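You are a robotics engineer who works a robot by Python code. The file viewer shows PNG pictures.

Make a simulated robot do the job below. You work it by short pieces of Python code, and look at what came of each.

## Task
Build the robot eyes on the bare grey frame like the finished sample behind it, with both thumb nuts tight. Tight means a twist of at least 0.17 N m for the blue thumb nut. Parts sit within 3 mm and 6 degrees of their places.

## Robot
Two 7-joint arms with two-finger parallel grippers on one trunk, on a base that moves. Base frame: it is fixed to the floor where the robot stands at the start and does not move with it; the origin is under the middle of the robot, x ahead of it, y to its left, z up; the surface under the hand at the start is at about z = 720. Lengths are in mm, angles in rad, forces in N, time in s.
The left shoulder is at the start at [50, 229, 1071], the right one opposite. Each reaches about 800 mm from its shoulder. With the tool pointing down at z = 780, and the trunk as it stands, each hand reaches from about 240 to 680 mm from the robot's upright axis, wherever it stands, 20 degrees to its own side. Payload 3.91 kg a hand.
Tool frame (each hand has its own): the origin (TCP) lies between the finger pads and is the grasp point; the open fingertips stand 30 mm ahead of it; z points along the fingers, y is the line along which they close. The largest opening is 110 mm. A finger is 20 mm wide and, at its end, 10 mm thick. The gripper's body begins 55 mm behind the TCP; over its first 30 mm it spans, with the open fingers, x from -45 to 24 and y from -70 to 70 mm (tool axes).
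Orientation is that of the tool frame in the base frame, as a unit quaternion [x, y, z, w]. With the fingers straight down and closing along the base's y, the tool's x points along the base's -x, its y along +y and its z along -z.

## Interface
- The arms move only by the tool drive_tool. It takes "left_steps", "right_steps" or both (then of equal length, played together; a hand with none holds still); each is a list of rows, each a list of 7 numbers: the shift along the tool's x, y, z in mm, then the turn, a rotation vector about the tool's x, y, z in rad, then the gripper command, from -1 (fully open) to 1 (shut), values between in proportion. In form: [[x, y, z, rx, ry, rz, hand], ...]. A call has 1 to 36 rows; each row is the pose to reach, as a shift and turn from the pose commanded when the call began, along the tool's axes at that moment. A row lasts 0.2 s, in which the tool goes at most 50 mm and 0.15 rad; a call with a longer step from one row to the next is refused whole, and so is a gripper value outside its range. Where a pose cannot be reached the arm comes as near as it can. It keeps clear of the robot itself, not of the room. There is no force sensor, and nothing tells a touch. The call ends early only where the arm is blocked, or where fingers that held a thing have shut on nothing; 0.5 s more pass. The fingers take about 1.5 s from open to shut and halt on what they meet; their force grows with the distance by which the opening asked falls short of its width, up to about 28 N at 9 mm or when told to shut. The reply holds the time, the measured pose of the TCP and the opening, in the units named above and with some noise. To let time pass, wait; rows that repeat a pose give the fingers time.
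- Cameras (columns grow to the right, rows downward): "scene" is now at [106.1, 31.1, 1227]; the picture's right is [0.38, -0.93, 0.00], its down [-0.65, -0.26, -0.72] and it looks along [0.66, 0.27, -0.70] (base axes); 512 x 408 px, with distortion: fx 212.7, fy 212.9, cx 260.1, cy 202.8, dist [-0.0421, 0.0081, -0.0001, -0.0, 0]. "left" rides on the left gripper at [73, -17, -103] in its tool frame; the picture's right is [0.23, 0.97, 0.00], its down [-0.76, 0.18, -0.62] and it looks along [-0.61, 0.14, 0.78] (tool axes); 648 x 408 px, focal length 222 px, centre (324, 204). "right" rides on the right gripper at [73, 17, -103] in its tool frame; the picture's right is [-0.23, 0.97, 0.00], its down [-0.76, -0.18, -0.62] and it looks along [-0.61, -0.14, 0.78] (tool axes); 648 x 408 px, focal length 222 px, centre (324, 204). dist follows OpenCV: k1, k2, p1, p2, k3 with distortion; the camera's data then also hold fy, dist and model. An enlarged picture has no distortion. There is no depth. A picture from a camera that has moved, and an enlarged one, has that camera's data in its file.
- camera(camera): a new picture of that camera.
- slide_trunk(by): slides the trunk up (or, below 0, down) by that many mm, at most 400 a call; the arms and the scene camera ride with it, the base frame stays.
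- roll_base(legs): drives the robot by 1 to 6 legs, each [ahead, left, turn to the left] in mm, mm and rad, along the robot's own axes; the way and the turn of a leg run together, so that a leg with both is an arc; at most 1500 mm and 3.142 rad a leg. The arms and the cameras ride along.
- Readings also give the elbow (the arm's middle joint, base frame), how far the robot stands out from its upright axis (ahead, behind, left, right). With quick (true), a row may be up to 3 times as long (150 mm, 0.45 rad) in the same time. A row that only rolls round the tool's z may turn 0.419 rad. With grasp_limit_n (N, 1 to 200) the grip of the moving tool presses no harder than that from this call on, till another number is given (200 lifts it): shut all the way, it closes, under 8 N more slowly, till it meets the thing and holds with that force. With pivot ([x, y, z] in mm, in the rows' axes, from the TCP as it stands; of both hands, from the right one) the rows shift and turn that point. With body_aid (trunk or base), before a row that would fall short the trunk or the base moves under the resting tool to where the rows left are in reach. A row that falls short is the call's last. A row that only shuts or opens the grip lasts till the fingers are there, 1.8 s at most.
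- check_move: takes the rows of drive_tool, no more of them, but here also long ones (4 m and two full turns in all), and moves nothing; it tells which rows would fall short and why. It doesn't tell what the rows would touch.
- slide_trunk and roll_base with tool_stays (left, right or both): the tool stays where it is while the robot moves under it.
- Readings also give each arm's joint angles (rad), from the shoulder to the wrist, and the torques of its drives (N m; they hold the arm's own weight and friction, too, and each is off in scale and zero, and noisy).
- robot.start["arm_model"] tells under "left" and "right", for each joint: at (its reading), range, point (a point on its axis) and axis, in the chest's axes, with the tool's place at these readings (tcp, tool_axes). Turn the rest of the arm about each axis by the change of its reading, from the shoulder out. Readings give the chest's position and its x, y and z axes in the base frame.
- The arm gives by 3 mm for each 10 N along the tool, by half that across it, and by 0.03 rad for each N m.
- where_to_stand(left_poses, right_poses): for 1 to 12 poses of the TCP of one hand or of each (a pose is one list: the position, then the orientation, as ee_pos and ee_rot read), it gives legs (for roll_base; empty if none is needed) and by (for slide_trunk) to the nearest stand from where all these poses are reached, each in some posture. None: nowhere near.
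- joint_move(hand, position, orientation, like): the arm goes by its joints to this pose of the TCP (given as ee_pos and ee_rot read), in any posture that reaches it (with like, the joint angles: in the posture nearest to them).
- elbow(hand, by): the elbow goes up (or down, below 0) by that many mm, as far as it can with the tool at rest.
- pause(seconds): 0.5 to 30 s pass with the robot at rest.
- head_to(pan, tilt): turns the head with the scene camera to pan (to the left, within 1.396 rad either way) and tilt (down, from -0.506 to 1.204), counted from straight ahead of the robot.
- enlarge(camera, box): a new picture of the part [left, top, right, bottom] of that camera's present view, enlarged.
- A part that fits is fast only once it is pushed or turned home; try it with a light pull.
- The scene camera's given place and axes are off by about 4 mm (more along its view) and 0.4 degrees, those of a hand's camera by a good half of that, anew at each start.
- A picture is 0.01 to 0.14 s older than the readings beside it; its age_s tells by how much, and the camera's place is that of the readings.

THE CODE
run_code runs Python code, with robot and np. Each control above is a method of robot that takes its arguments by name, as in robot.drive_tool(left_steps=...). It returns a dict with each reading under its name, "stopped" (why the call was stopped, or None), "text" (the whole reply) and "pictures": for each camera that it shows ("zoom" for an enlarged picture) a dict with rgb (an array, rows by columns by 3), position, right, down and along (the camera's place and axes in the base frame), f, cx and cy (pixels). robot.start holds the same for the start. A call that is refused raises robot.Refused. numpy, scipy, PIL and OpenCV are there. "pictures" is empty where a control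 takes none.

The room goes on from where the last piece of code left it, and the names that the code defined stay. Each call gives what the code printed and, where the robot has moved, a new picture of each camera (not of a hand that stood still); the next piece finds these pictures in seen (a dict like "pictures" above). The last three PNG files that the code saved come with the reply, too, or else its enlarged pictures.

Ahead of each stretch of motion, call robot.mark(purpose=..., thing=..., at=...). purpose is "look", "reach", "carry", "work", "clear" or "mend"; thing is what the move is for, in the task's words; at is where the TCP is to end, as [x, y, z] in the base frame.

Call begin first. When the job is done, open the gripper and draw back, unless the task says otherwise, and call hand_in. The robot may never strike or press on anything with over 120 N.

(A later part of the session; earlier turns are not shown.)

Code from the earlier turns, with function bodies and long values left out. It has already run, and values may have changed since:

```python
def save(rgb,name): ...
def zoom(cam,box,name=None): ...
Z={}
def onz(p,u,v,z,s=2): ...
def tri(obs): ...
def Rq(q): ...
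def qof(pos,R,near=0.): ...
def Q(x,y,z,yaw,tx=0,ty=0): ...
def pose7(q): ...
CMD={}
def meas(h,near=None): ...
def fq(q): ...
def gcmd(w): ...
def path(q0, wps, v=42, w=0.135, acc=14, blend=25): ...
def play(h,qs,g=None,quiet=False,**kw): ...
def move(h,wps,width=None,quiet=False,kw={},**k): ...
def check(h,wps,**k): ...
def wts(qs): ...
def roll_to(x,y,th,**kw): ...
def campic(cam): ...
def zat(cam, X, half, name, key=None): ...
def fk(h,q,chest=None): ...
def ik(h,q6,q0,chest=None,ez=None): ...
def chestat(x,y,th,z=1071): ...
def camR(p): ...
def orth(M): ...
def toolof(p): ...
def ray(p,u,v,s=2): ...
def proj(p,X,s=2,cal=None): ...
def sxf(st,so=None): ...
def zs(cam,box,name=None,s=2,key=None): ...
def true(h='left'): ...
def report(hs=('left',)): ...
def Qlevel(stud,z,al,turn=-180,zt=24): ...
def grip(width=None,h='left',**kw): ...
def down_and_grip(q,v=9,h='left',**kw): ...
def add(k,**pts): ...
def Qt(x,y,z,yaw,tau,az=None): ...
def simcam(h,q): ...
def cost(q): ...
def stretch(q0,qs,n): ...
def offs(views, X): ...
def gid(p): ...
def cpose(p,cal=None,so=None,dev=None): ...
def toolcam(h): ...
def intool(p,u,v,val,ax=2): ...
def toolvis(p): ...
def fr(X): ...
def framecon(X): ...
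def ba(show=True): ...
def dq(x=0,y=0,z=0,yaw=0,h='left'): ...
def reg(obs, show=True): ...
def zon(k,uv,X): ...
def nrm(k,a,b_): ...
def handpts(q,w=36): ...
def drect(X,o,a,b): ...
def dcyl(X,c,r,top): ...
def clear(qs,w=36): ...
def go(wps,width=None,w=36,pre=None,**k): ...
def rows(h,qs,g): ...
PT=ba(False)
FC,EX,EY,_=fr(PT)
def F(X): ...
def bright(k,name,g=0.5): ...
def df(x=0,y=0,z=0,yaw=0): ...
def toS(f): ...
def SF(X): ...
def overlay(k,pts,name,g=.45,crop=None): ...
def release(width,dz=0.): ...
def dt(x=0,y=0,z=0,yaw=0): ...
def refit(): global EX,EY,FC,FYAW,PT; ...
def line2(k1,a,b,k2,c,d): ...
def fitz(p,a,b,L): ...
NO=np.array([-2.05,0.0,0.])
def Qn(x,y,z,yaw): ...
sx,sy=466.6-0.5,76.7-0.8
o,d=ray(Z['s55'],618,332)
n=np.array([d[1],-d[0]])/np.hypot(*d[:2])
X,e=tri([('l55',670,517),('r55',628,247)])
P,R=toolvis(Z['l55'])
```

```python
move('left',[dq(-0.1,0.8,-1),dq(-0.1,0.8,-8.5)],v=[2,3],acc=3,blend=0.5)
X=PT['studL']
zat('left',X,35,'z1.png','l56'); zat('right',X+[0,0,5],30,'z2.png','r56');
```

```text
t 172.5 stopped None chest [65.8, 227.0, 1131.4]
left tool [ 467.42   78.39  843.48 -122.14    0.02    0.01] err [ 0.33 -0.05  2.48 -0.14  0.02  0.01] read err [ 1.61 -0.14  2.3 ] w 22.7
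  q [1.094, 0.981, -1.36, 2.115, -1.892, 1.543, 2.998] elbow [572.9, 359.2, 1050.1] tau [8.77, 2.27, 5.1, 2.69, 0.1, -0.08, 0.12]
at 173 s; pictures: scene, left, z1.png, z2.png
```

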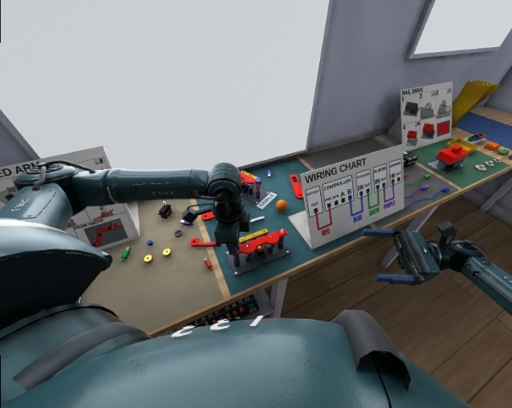

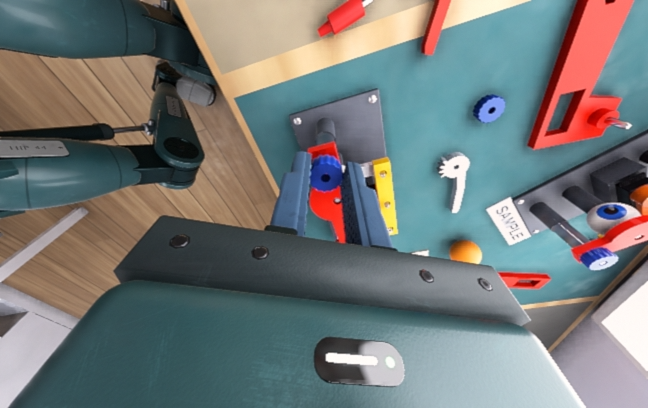

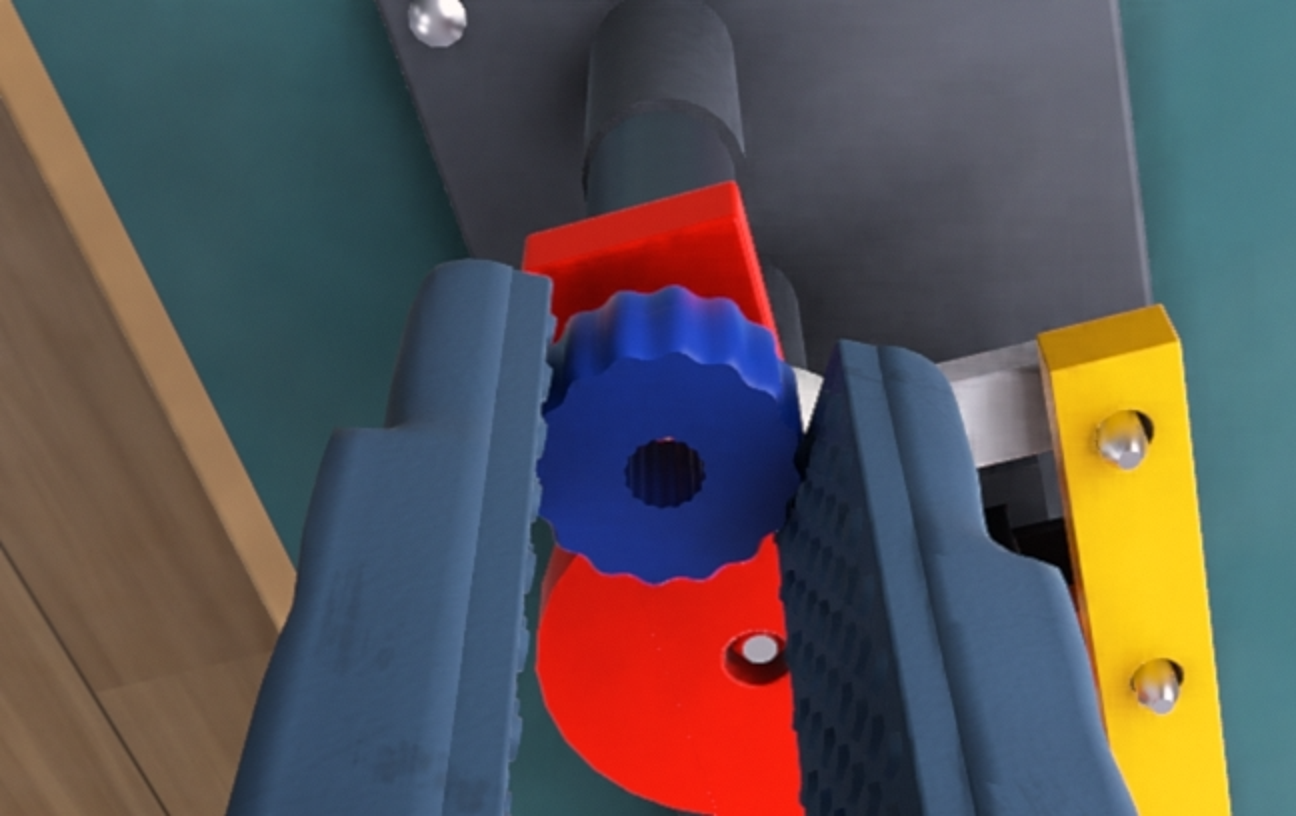

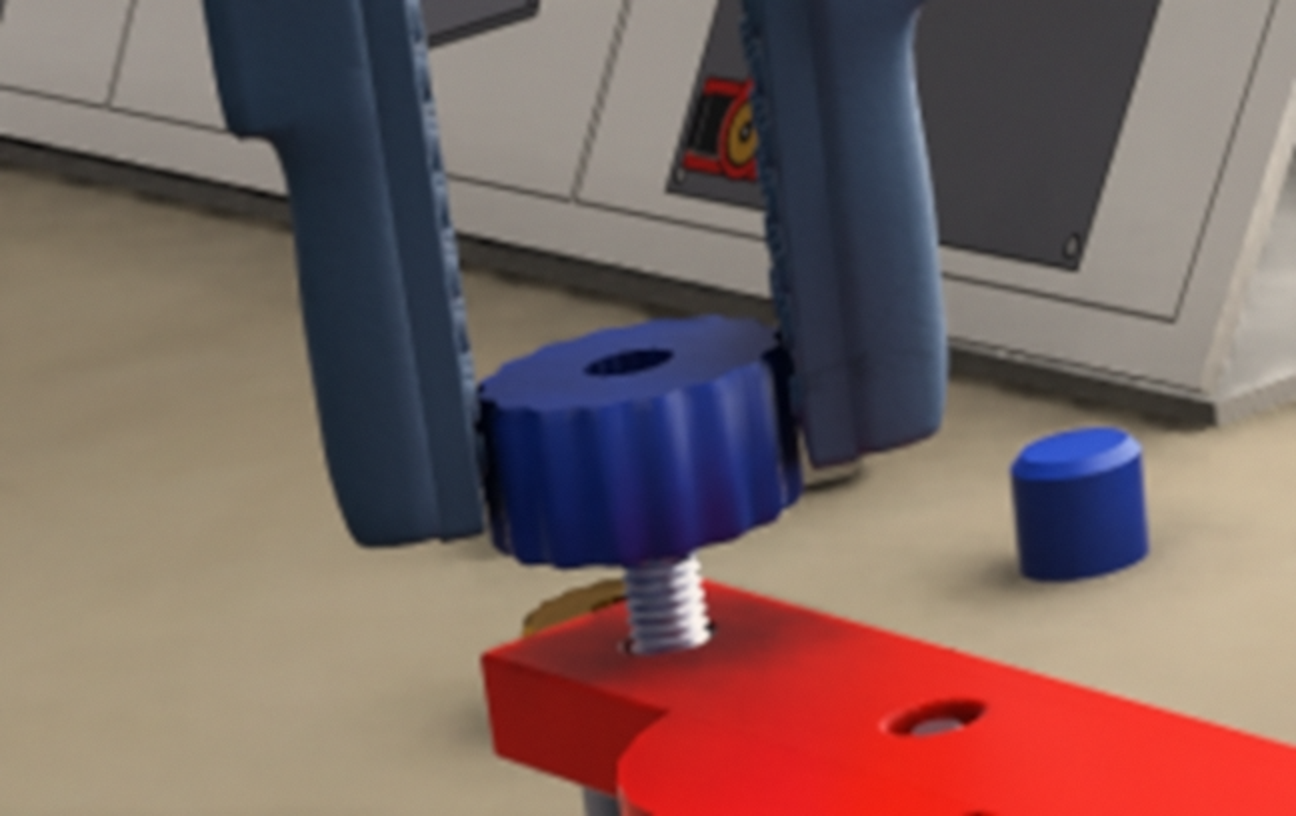

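```python
def nz(k,uv,ref,S='studL'):
    # nut top height from picture k, with ref = pixel of the eye pin's top beside it
    pn='pin'+S[-1]; return zon(k,uv,PT[S])-zon(k,ref,PT[pn])+800.14
print(nz('r55',(628,247),(934,722)),nz('r56',(628,362),(934,722)),nz('r55',(652,478),(934,722)))
move('left',[dq(0,0,-4)],v=2,acc=3)
X=PT['studL']
zat('left',X,35,'z1.png','l57'); zat('right',X+[0,0,5],30,'z2.png','r57');
```

```text
827.7829624726274 820.0696979193625 811.8968648628843
t 173.4 stopped None chest [65.7, 226.8, 1131.4]
left tool [ 467.24   78.19  838.96 -122.21   -0.05   -0.  ] err [ 0.15 -0.25  1.96 -0.21 -0.05 -0.  ] read err [1.61 0.06 1.2 ] w 22.6
  q [1.086, 0.983, -1.363, 2.112, -1.902, 1.532, 2.995] elbow [572.3, 363.9, 1048.0] tau [7.92, 2.36, 4.72, 3.06, 0.32, 0.07, 0.18]
at 173 s; pictures: scene, left, z1.png, z2.png
```

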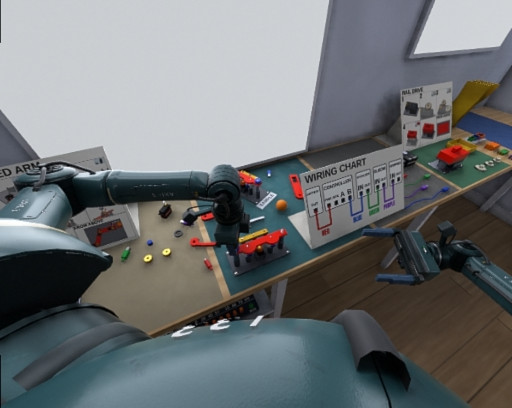

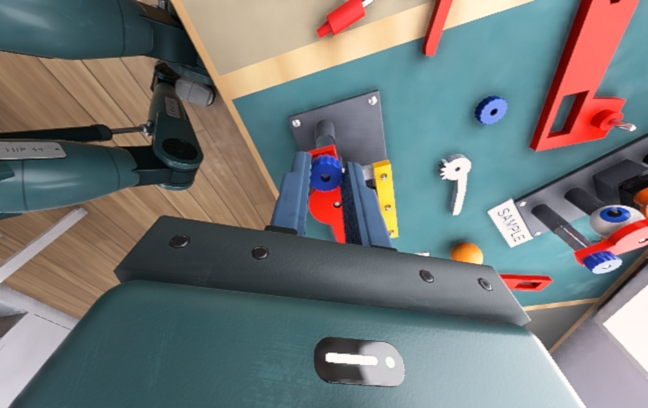

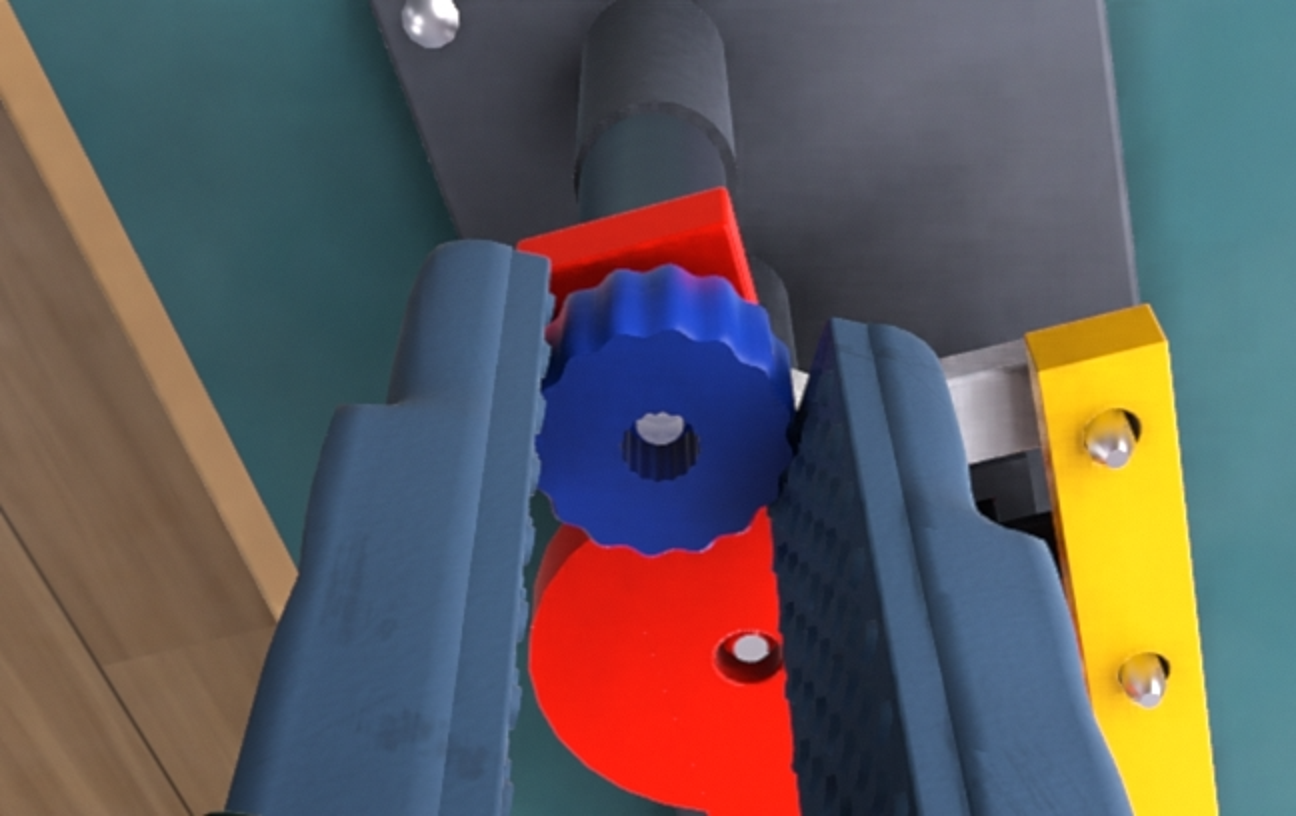

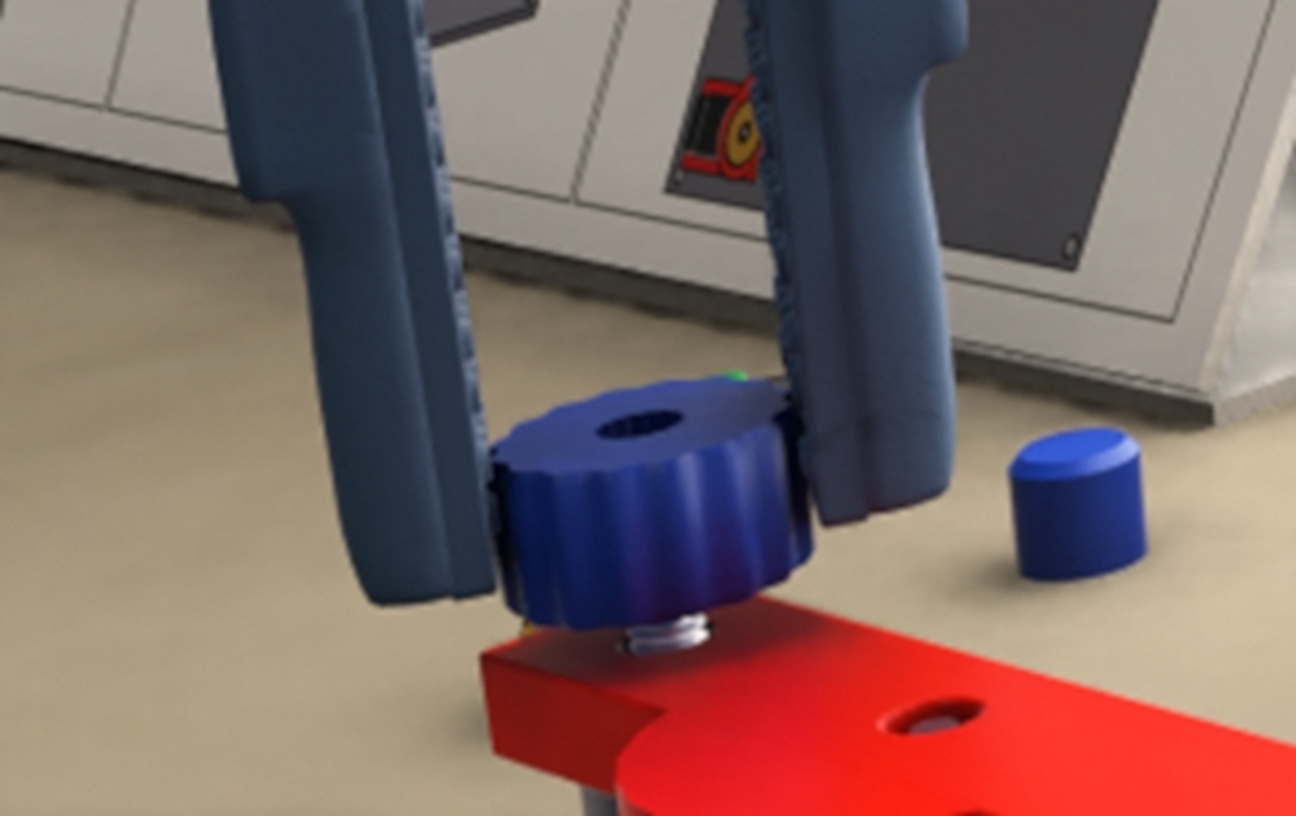

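```python
print(nz('r57',(640,424),(932,722)))
q=CMD['left']; NC=q[:3]+Rq(q)@NO; print(NC)
def screw(y1,dz0,dz1,step=0.3,n0=2,g=None,**kw):
    q=CMD['left']; y0=np.degrees(q[3]); n=int(np.ceil(abs(np.radians(y1-y0))/step))+1
    wgt=np.r_[0.5,np.ones(n-2),0.5] if n>2 else np.ones(n); s=np.cumsum(wgt)/wgt.sum()
    qs=[Qn(NC[0],NC[1],q[2]+dz0*min(1,(i+1)/n0)+dz1*s[i],y0+(y1-y0)*s[i]) for i in range(n)]
    return play('left',qs,g,**kw)
robot.mark(purpose='work',thing='blue thumb nut',at=[466.6,76.7,834])
try: screw(-302,-2,-0.8)
except robot.Refused as e:
    print('refused',e)
X=PT['studL']
zat('left',X,35,'z1.png','l58'); zat('right',X+[0,0,5],30,'z2.png','r58');
```

```text
815.7070726079727
[466.   76.7 837. ]
t 176.2 stopped None chest [65.4, 227.1, 1131.5]
left tool [ 466.18   75.48  838.47 -301.9    -0.21    0.17] err [ 1.26  0.51  4.27  0.1  -0.21  0.17] read err [1.29 1.44 4.1 ] w 22.6
  q [1.276, 0.981, -1.588, 2.105, -1.847, 1.428, -0.103] elbow [579.5, 347.5, 1076.5] tau [8.14, 1.11, 3.61, 2.03, -0.13, -0.2, 0.09]
at 176 s; pictures: scene, left, z1.png, z2.png
```

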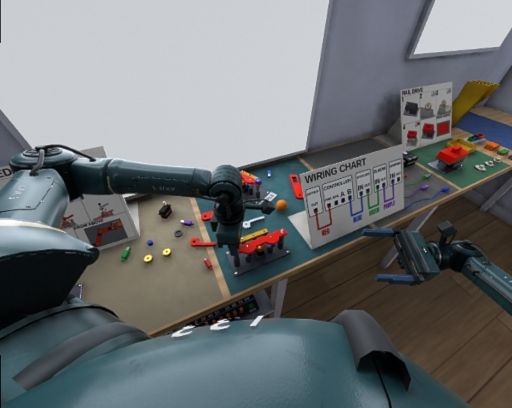

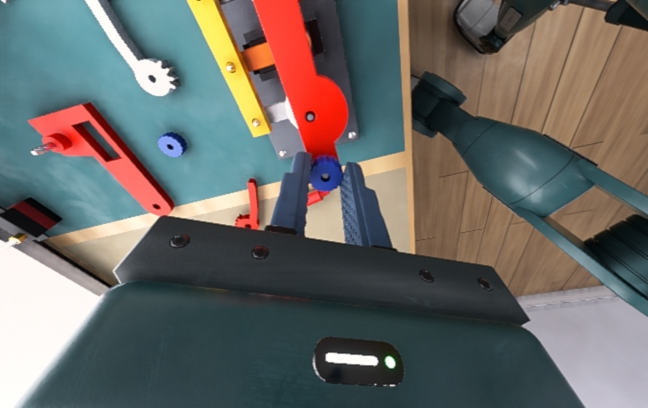

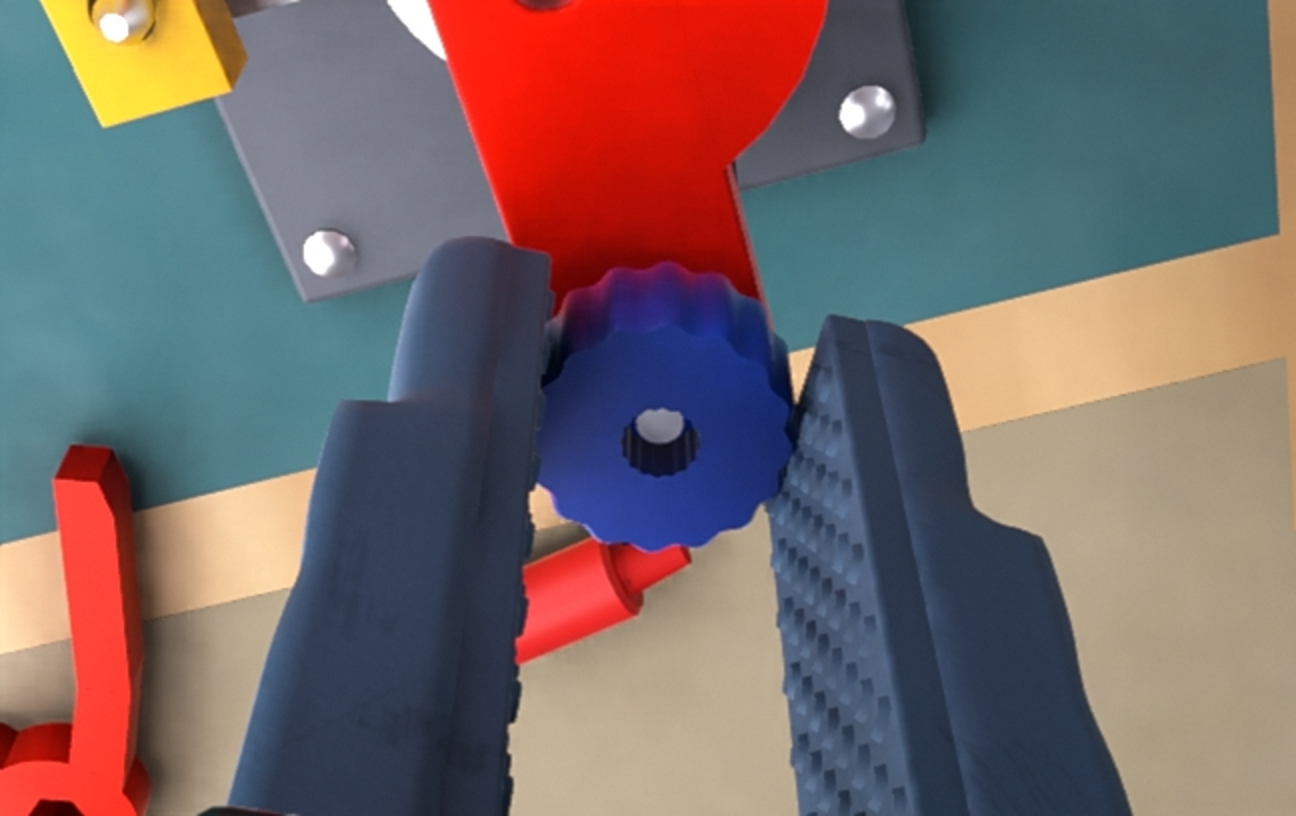

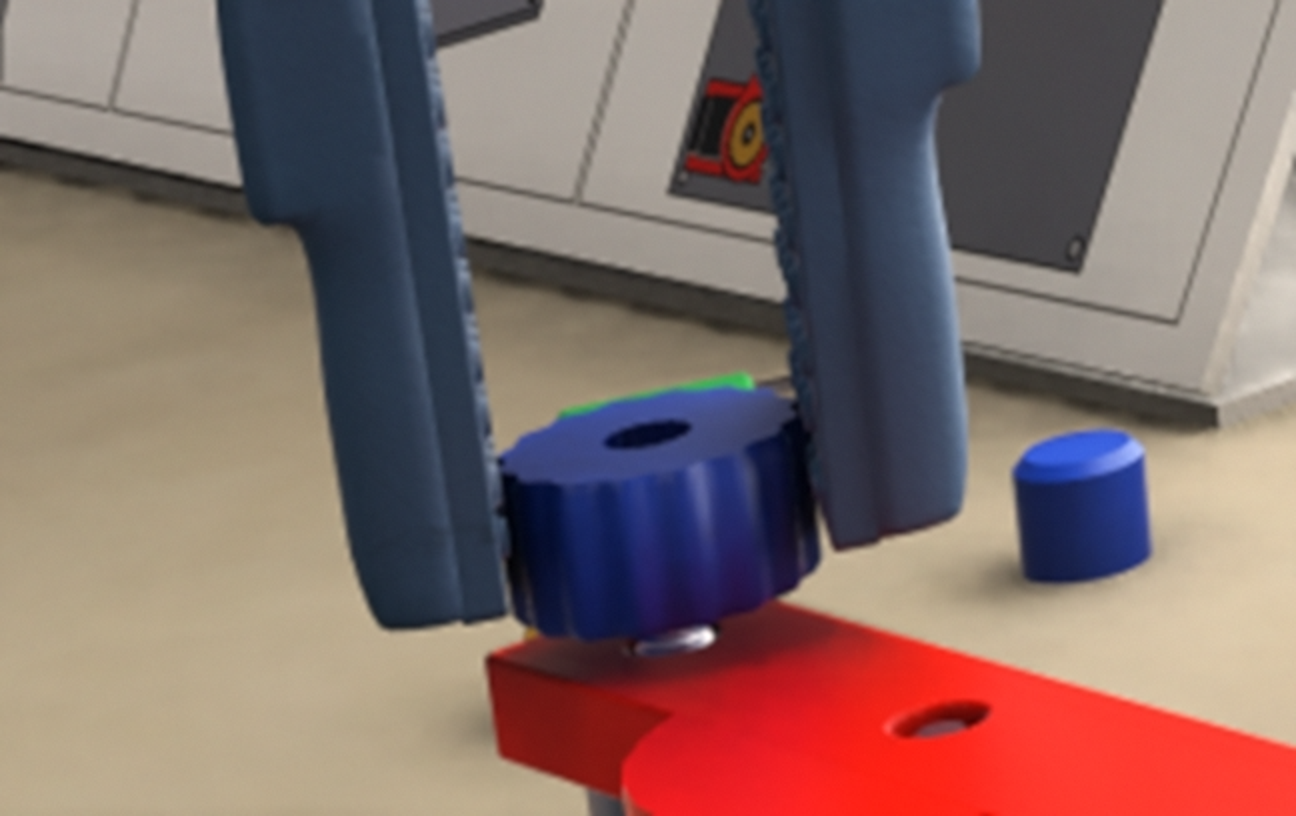

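```python
print(nz('r58',(648,433.5),(940,724)))
NC[:2]+=[0.3,0.1]
screw(-464,0,0.3,step=0.36)
X=PT['studL']
zat('left',X,35,'z1.png','l59'); zat('right',X+[0,0,5],30,'z2.png','r59');
```

```text
815.1645596611525
t 178.3 stopped None chest [66.1, 225.4, 1129.7]
left tool [ 467.89   78.23  836.89 -463.76    0.16    0.26] err [ 1.09 -0.56  2.39  0.24  0.16  0.26] read err [0.8  0.11 4.2 ] w 22.6
  q [1.426, 0.983, -1.761, 2.107, -1.799, 1.347, -2.916] elbow [581.1, 347.1, 1101.7] tau [9.16, 1.22, 5.17, 1.72, -0.38, -0.23, 0.1]
at 178 s; pictures: scene, left, z1.png, z2.png
```

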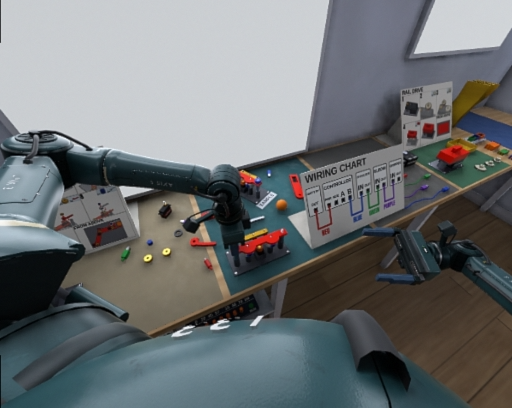

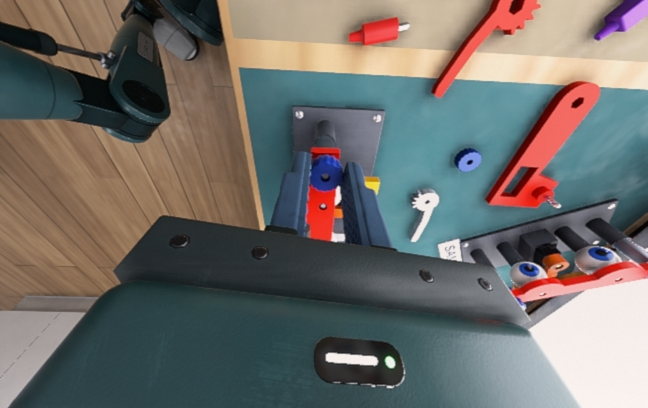

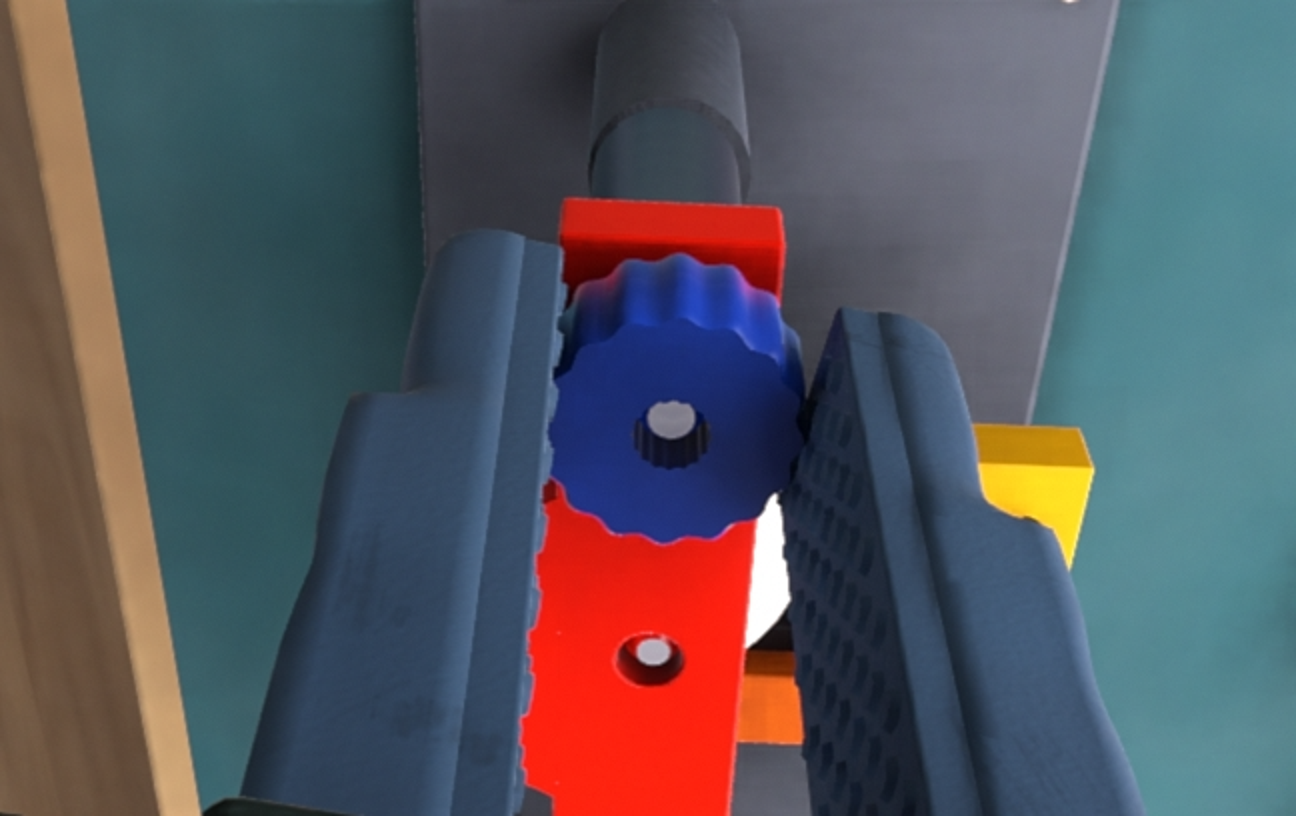

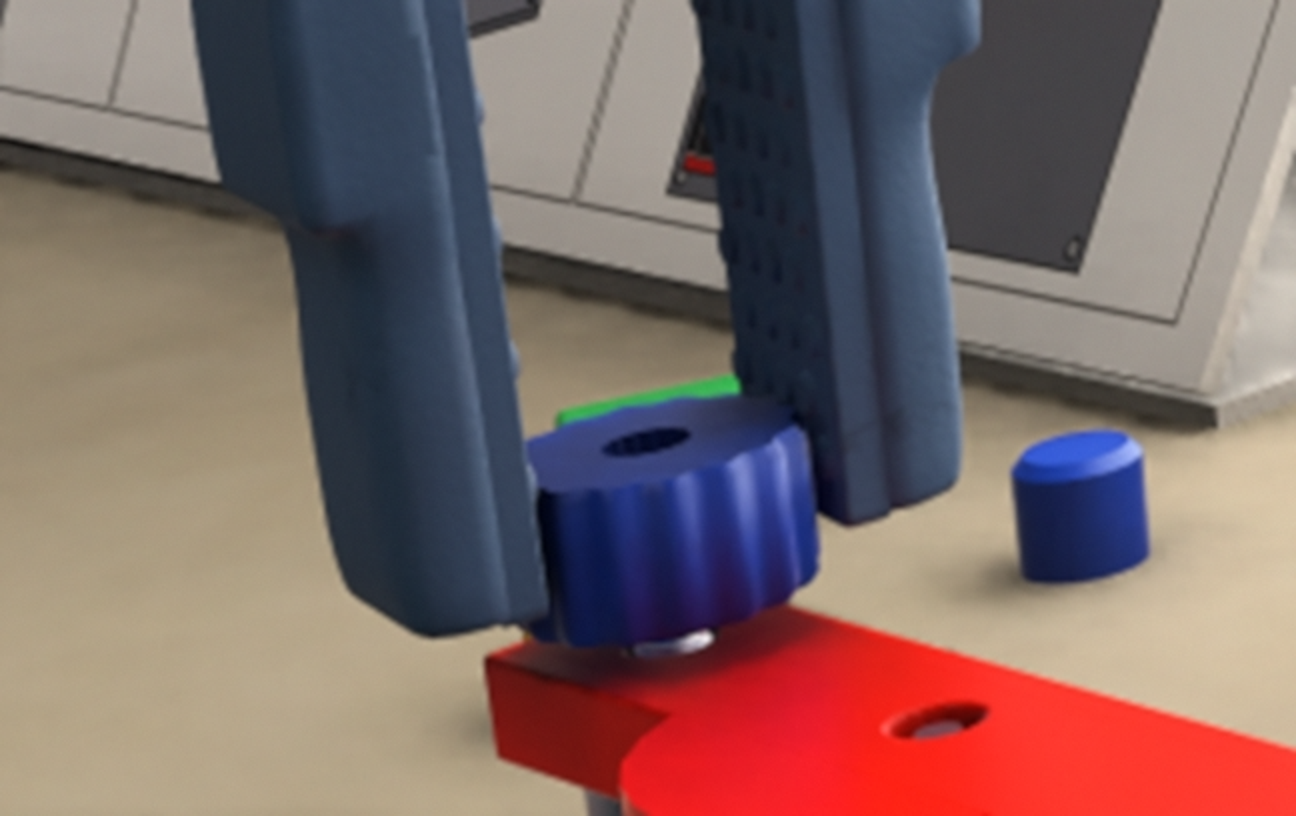

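```python
print(nz('r59',(646,441.5),(938,725)))
def spin(q1,step=0.41):
    q=CMD['left']; n=int(np.ceil(abs(q1[3]-q[3])/step))+1
    wgt=np.r_[0.5,np.ones(n-2),0.5] if n>2 else np.ones(n); s=np.cumsum(wgt)/wgt.sum()
    return [q+(q1-q)*t for t in s]
def rewind(q1,w=33):
    qs=[CMD['left'].copy()]+spin(q1); return play('left',qs,gcmd(w))
NO=np.zeros(3); NC[:2]=[466.2,76.7]
rewind(Q(NC[0],NC[1],833.2,-126.5))
X=PT['studL']
zat('left',X,35,'z1.png','l60'); zat('right',X+[0,0,5],30,'z2.png','r60');
```

```text
814.686913808194
t 182.3 stopped None chest [65.8, 225.3, 1130.3]
left tool [ 465.99   76.02  834.26 -126.32   -0.34   -0.1 ] err [-0.21 -0.68  1.06  0.18 -0.34 -0.1 ] read err [ 0.8 -0.3  1.6] w 32.5
  q [1.068, 0.974, -1.358, 2.107, -1.918, 1.527, 2.923] elbow [569.8, 359.3, 1041.4] tau [8.72, 2.6, 5.37, 2.57, -0.09, -0.1, 0.11]
at 182 s; pictures: scene, left, z1.png, z2.png
```

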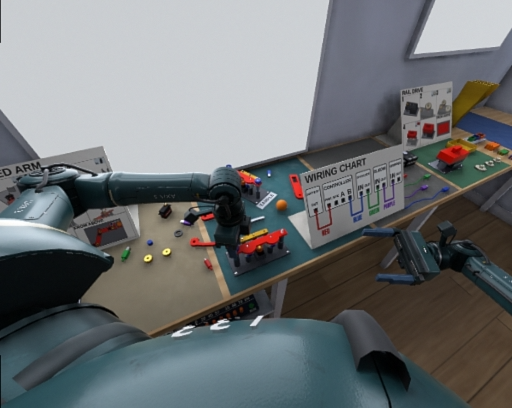

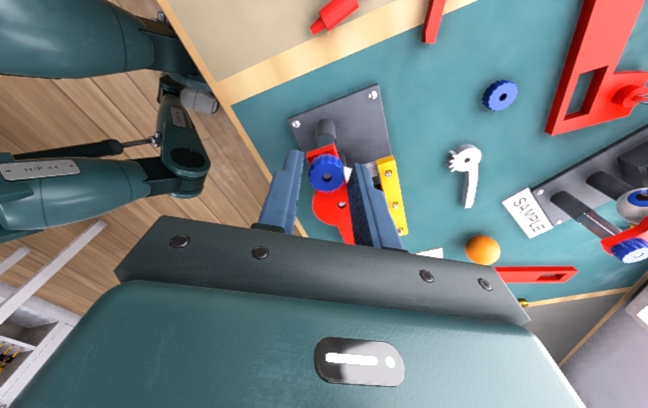

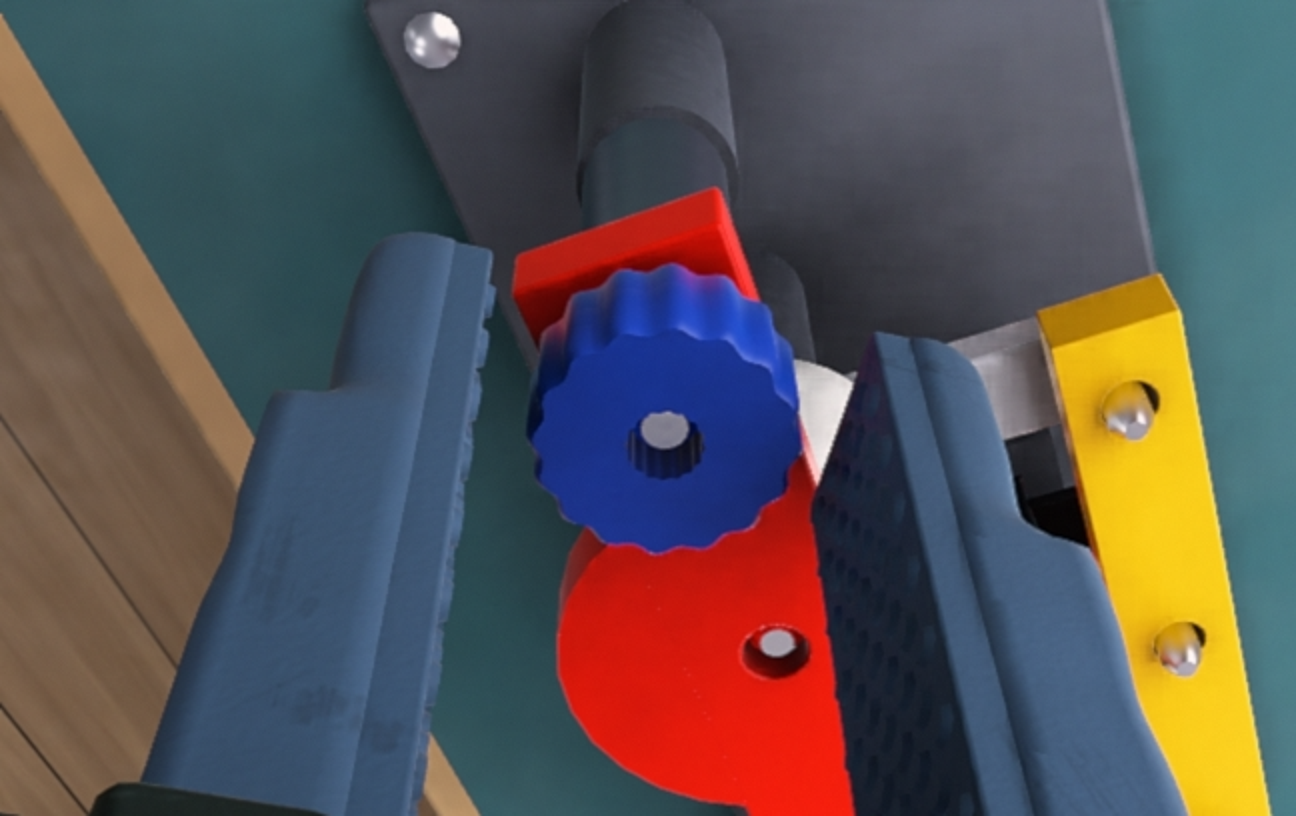

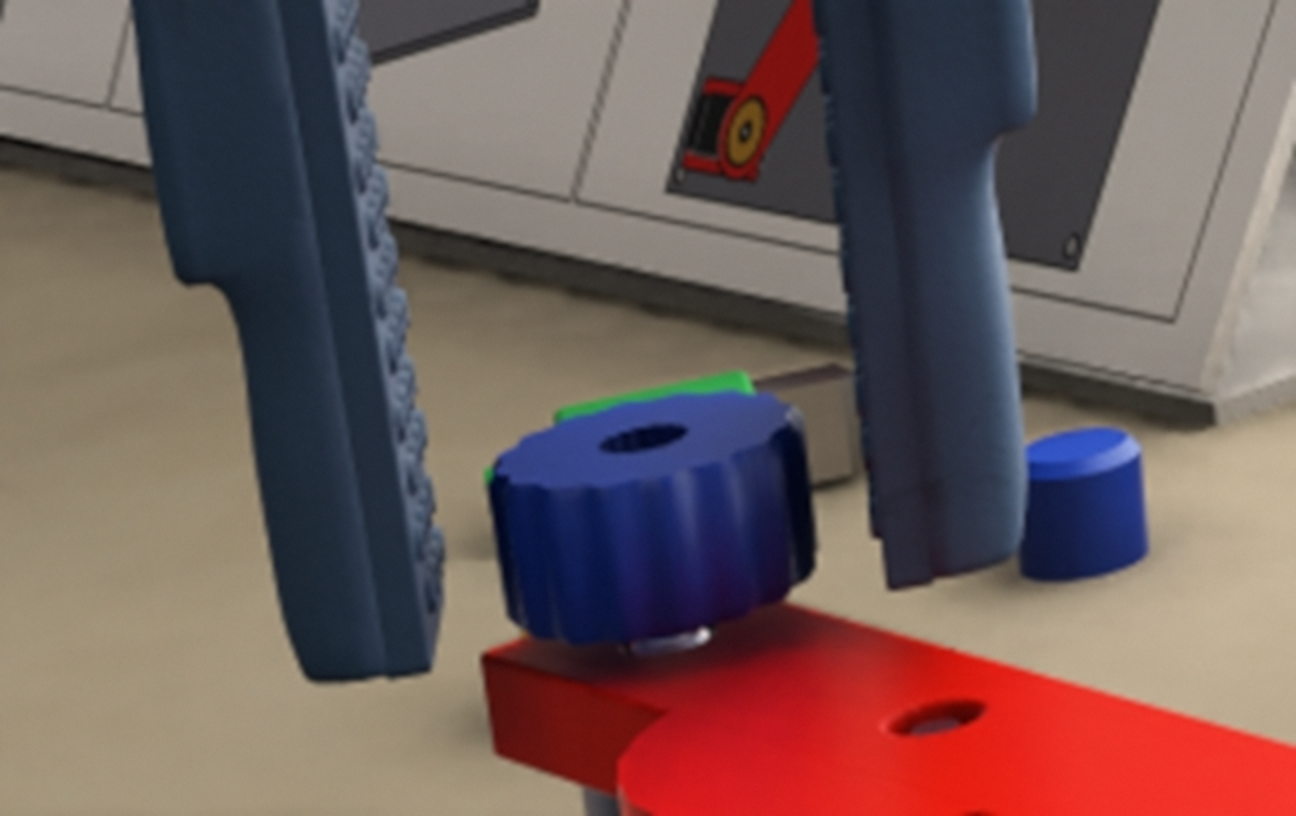

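```python
reg({'l60':{'pinL':(777.5,643),'scrNL':(432,40),'studL':(664.5,428.5)}})
P,R=toolvis(Z['l60']); print(P,P-PT['studL'],intool(Z['l60'],666,445,P[2]-814.9))
def stroke(q1,step=0.38,**kw):
    qs=[CMD['left'].copy()]+spin(q1,step); return play('left',qs,1.,**kw)
assert np.linalg.norm((P-PT['studL'])[:2])<1.6
stroke(dq(0,0,-1.0,-337.5))
X=PT['studL']
zat('left',X,35,'z1.png','l61'); zat('right',X+[0,0,5],30,'z2.png','r61');
```

```text
reg ['l60'] [ 0.27  0.61 -0.08  0.26 -0.   -0.1 ] res [-0.2  0.1 -0.2 -0.3  0.3  0. ]
[466.26  76.66 834.17] [-0.39 -0.08 21.97] [ 0.41  0.21 19.27]
t 186.7 stopped None chest [66.2, 225.3, 1130.6]
left tool [ 467.8    76.78  833.67 -463.92    0.02   -0.14] err [ 1.6   0.08  1.47  0.08  0.02 -0.14] read err [1.2 0.7 1.2] w 22.3
  q [1.424, 0.97, -1.778, 2.101, -1.817, 1.333, -2.906] elbow [586.1, 342.6, 1101.1] tau [9.69, -0.49, 6.13, 3.04, 0.27, -0.41, 0.13]
at 187 s; pictures: scene, left, z1.png, z2.png
```

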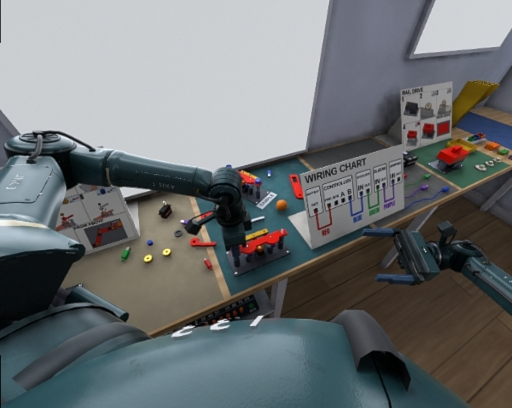

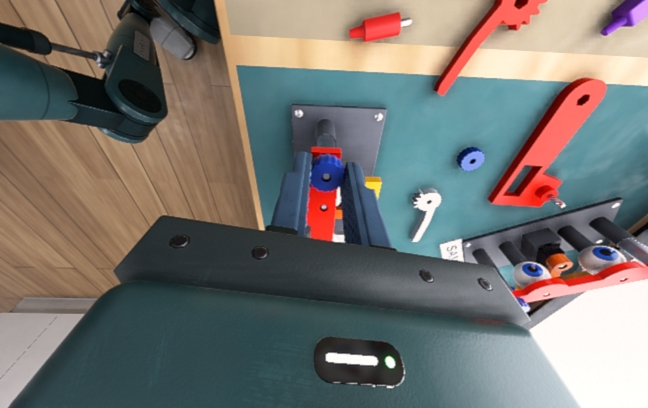

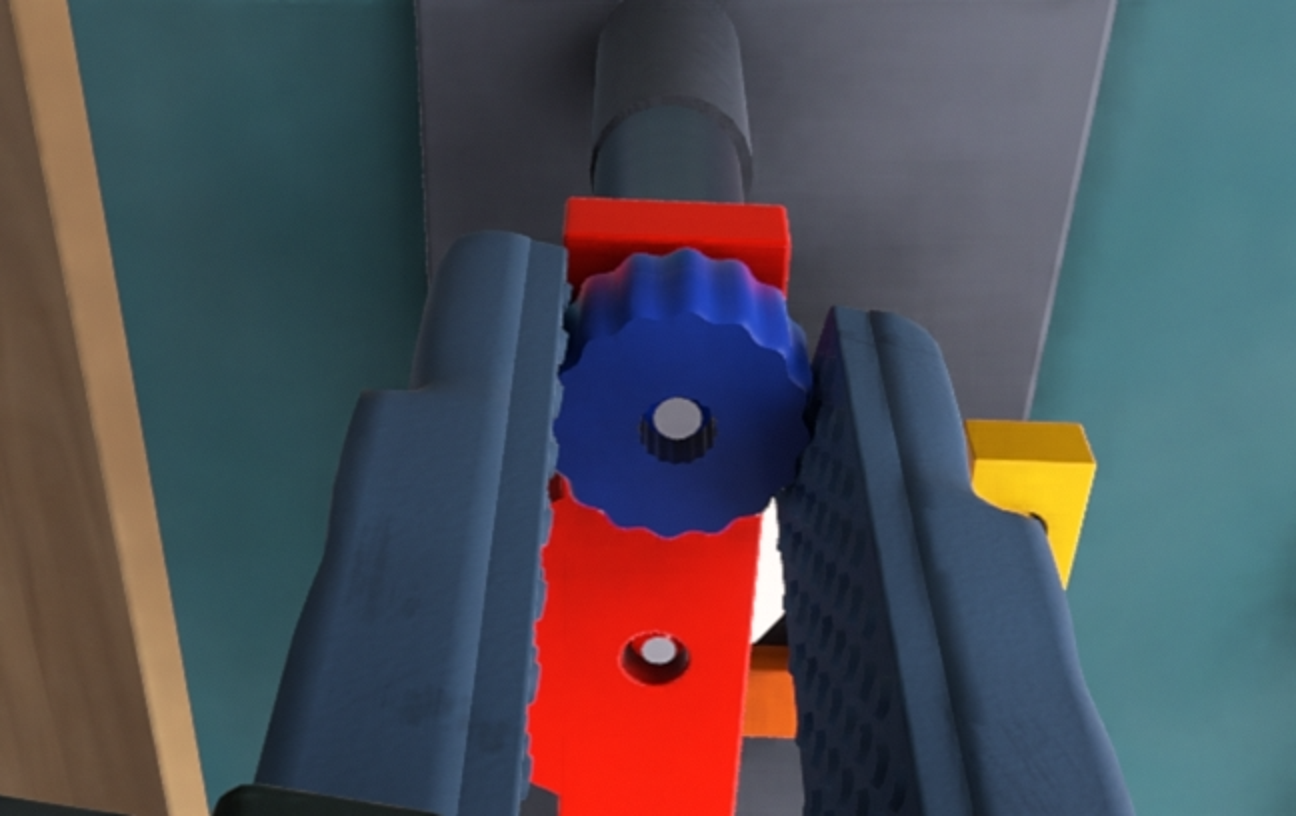

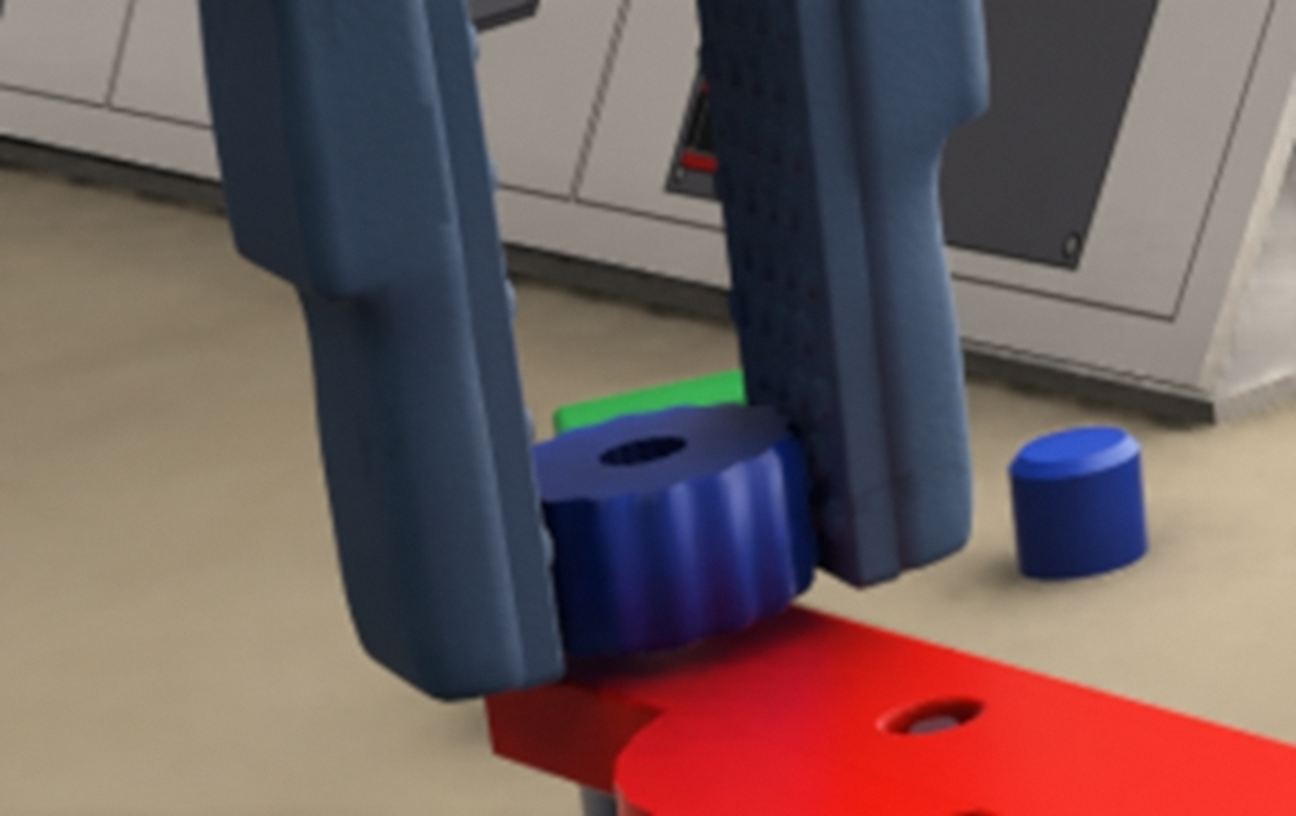

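```python
print(nz('r61',(643,450.5),(932,721)))
rewind(Q(466.3,76.7,832.6,-126.5))
stroke(dq(-0.5,0,-1.0,-337.5))
X=PT['studL']
zat('left',X,35,'z1.png','l62'); zat('right',X+[0,0,5],30,'z2.png','r62');
```

```text
813.7648789364249
t 190.8 stopped None chest [65.7, 225.3, 1130.1]
left tool [ 466.71   75.26  834.34 -126.47   -0.08    0.07] err [ 0.41 -1.44  1.74  0.03 -0.08  0.07] read err [1.2 0.3 1.2] w 33.5
  q [1.082, 0.972, -1.374, 2.1, -1.909, 1.522, 2.923] elbow [572.4, 356.4, 1042.9] tau [8.22, 2.81, 5.29, 2.25, -0.1, 0.04, 0.14]
t 195.2 stopped None chest [66.0, 225.0, 1130.0]
left tool [ 465.86   76.93  831.91 -463.96   -0.23    0.02] err [ 0.06  0.23  0.31  0.04 -0.23  0.02] read err [ 0.9 -0.5  1.1] w 23.0
  q [1.421, 0.974, -1.773, 2.105, -1.82, 1.33, -2.906] elbow [581.8, 342.5, 1099.8] tau [9.51, 0.68, 5.29, 2.66, 0.59, 0.12, 0.07]
at 195 s; pictures: scene, z1.png, z2.png
```

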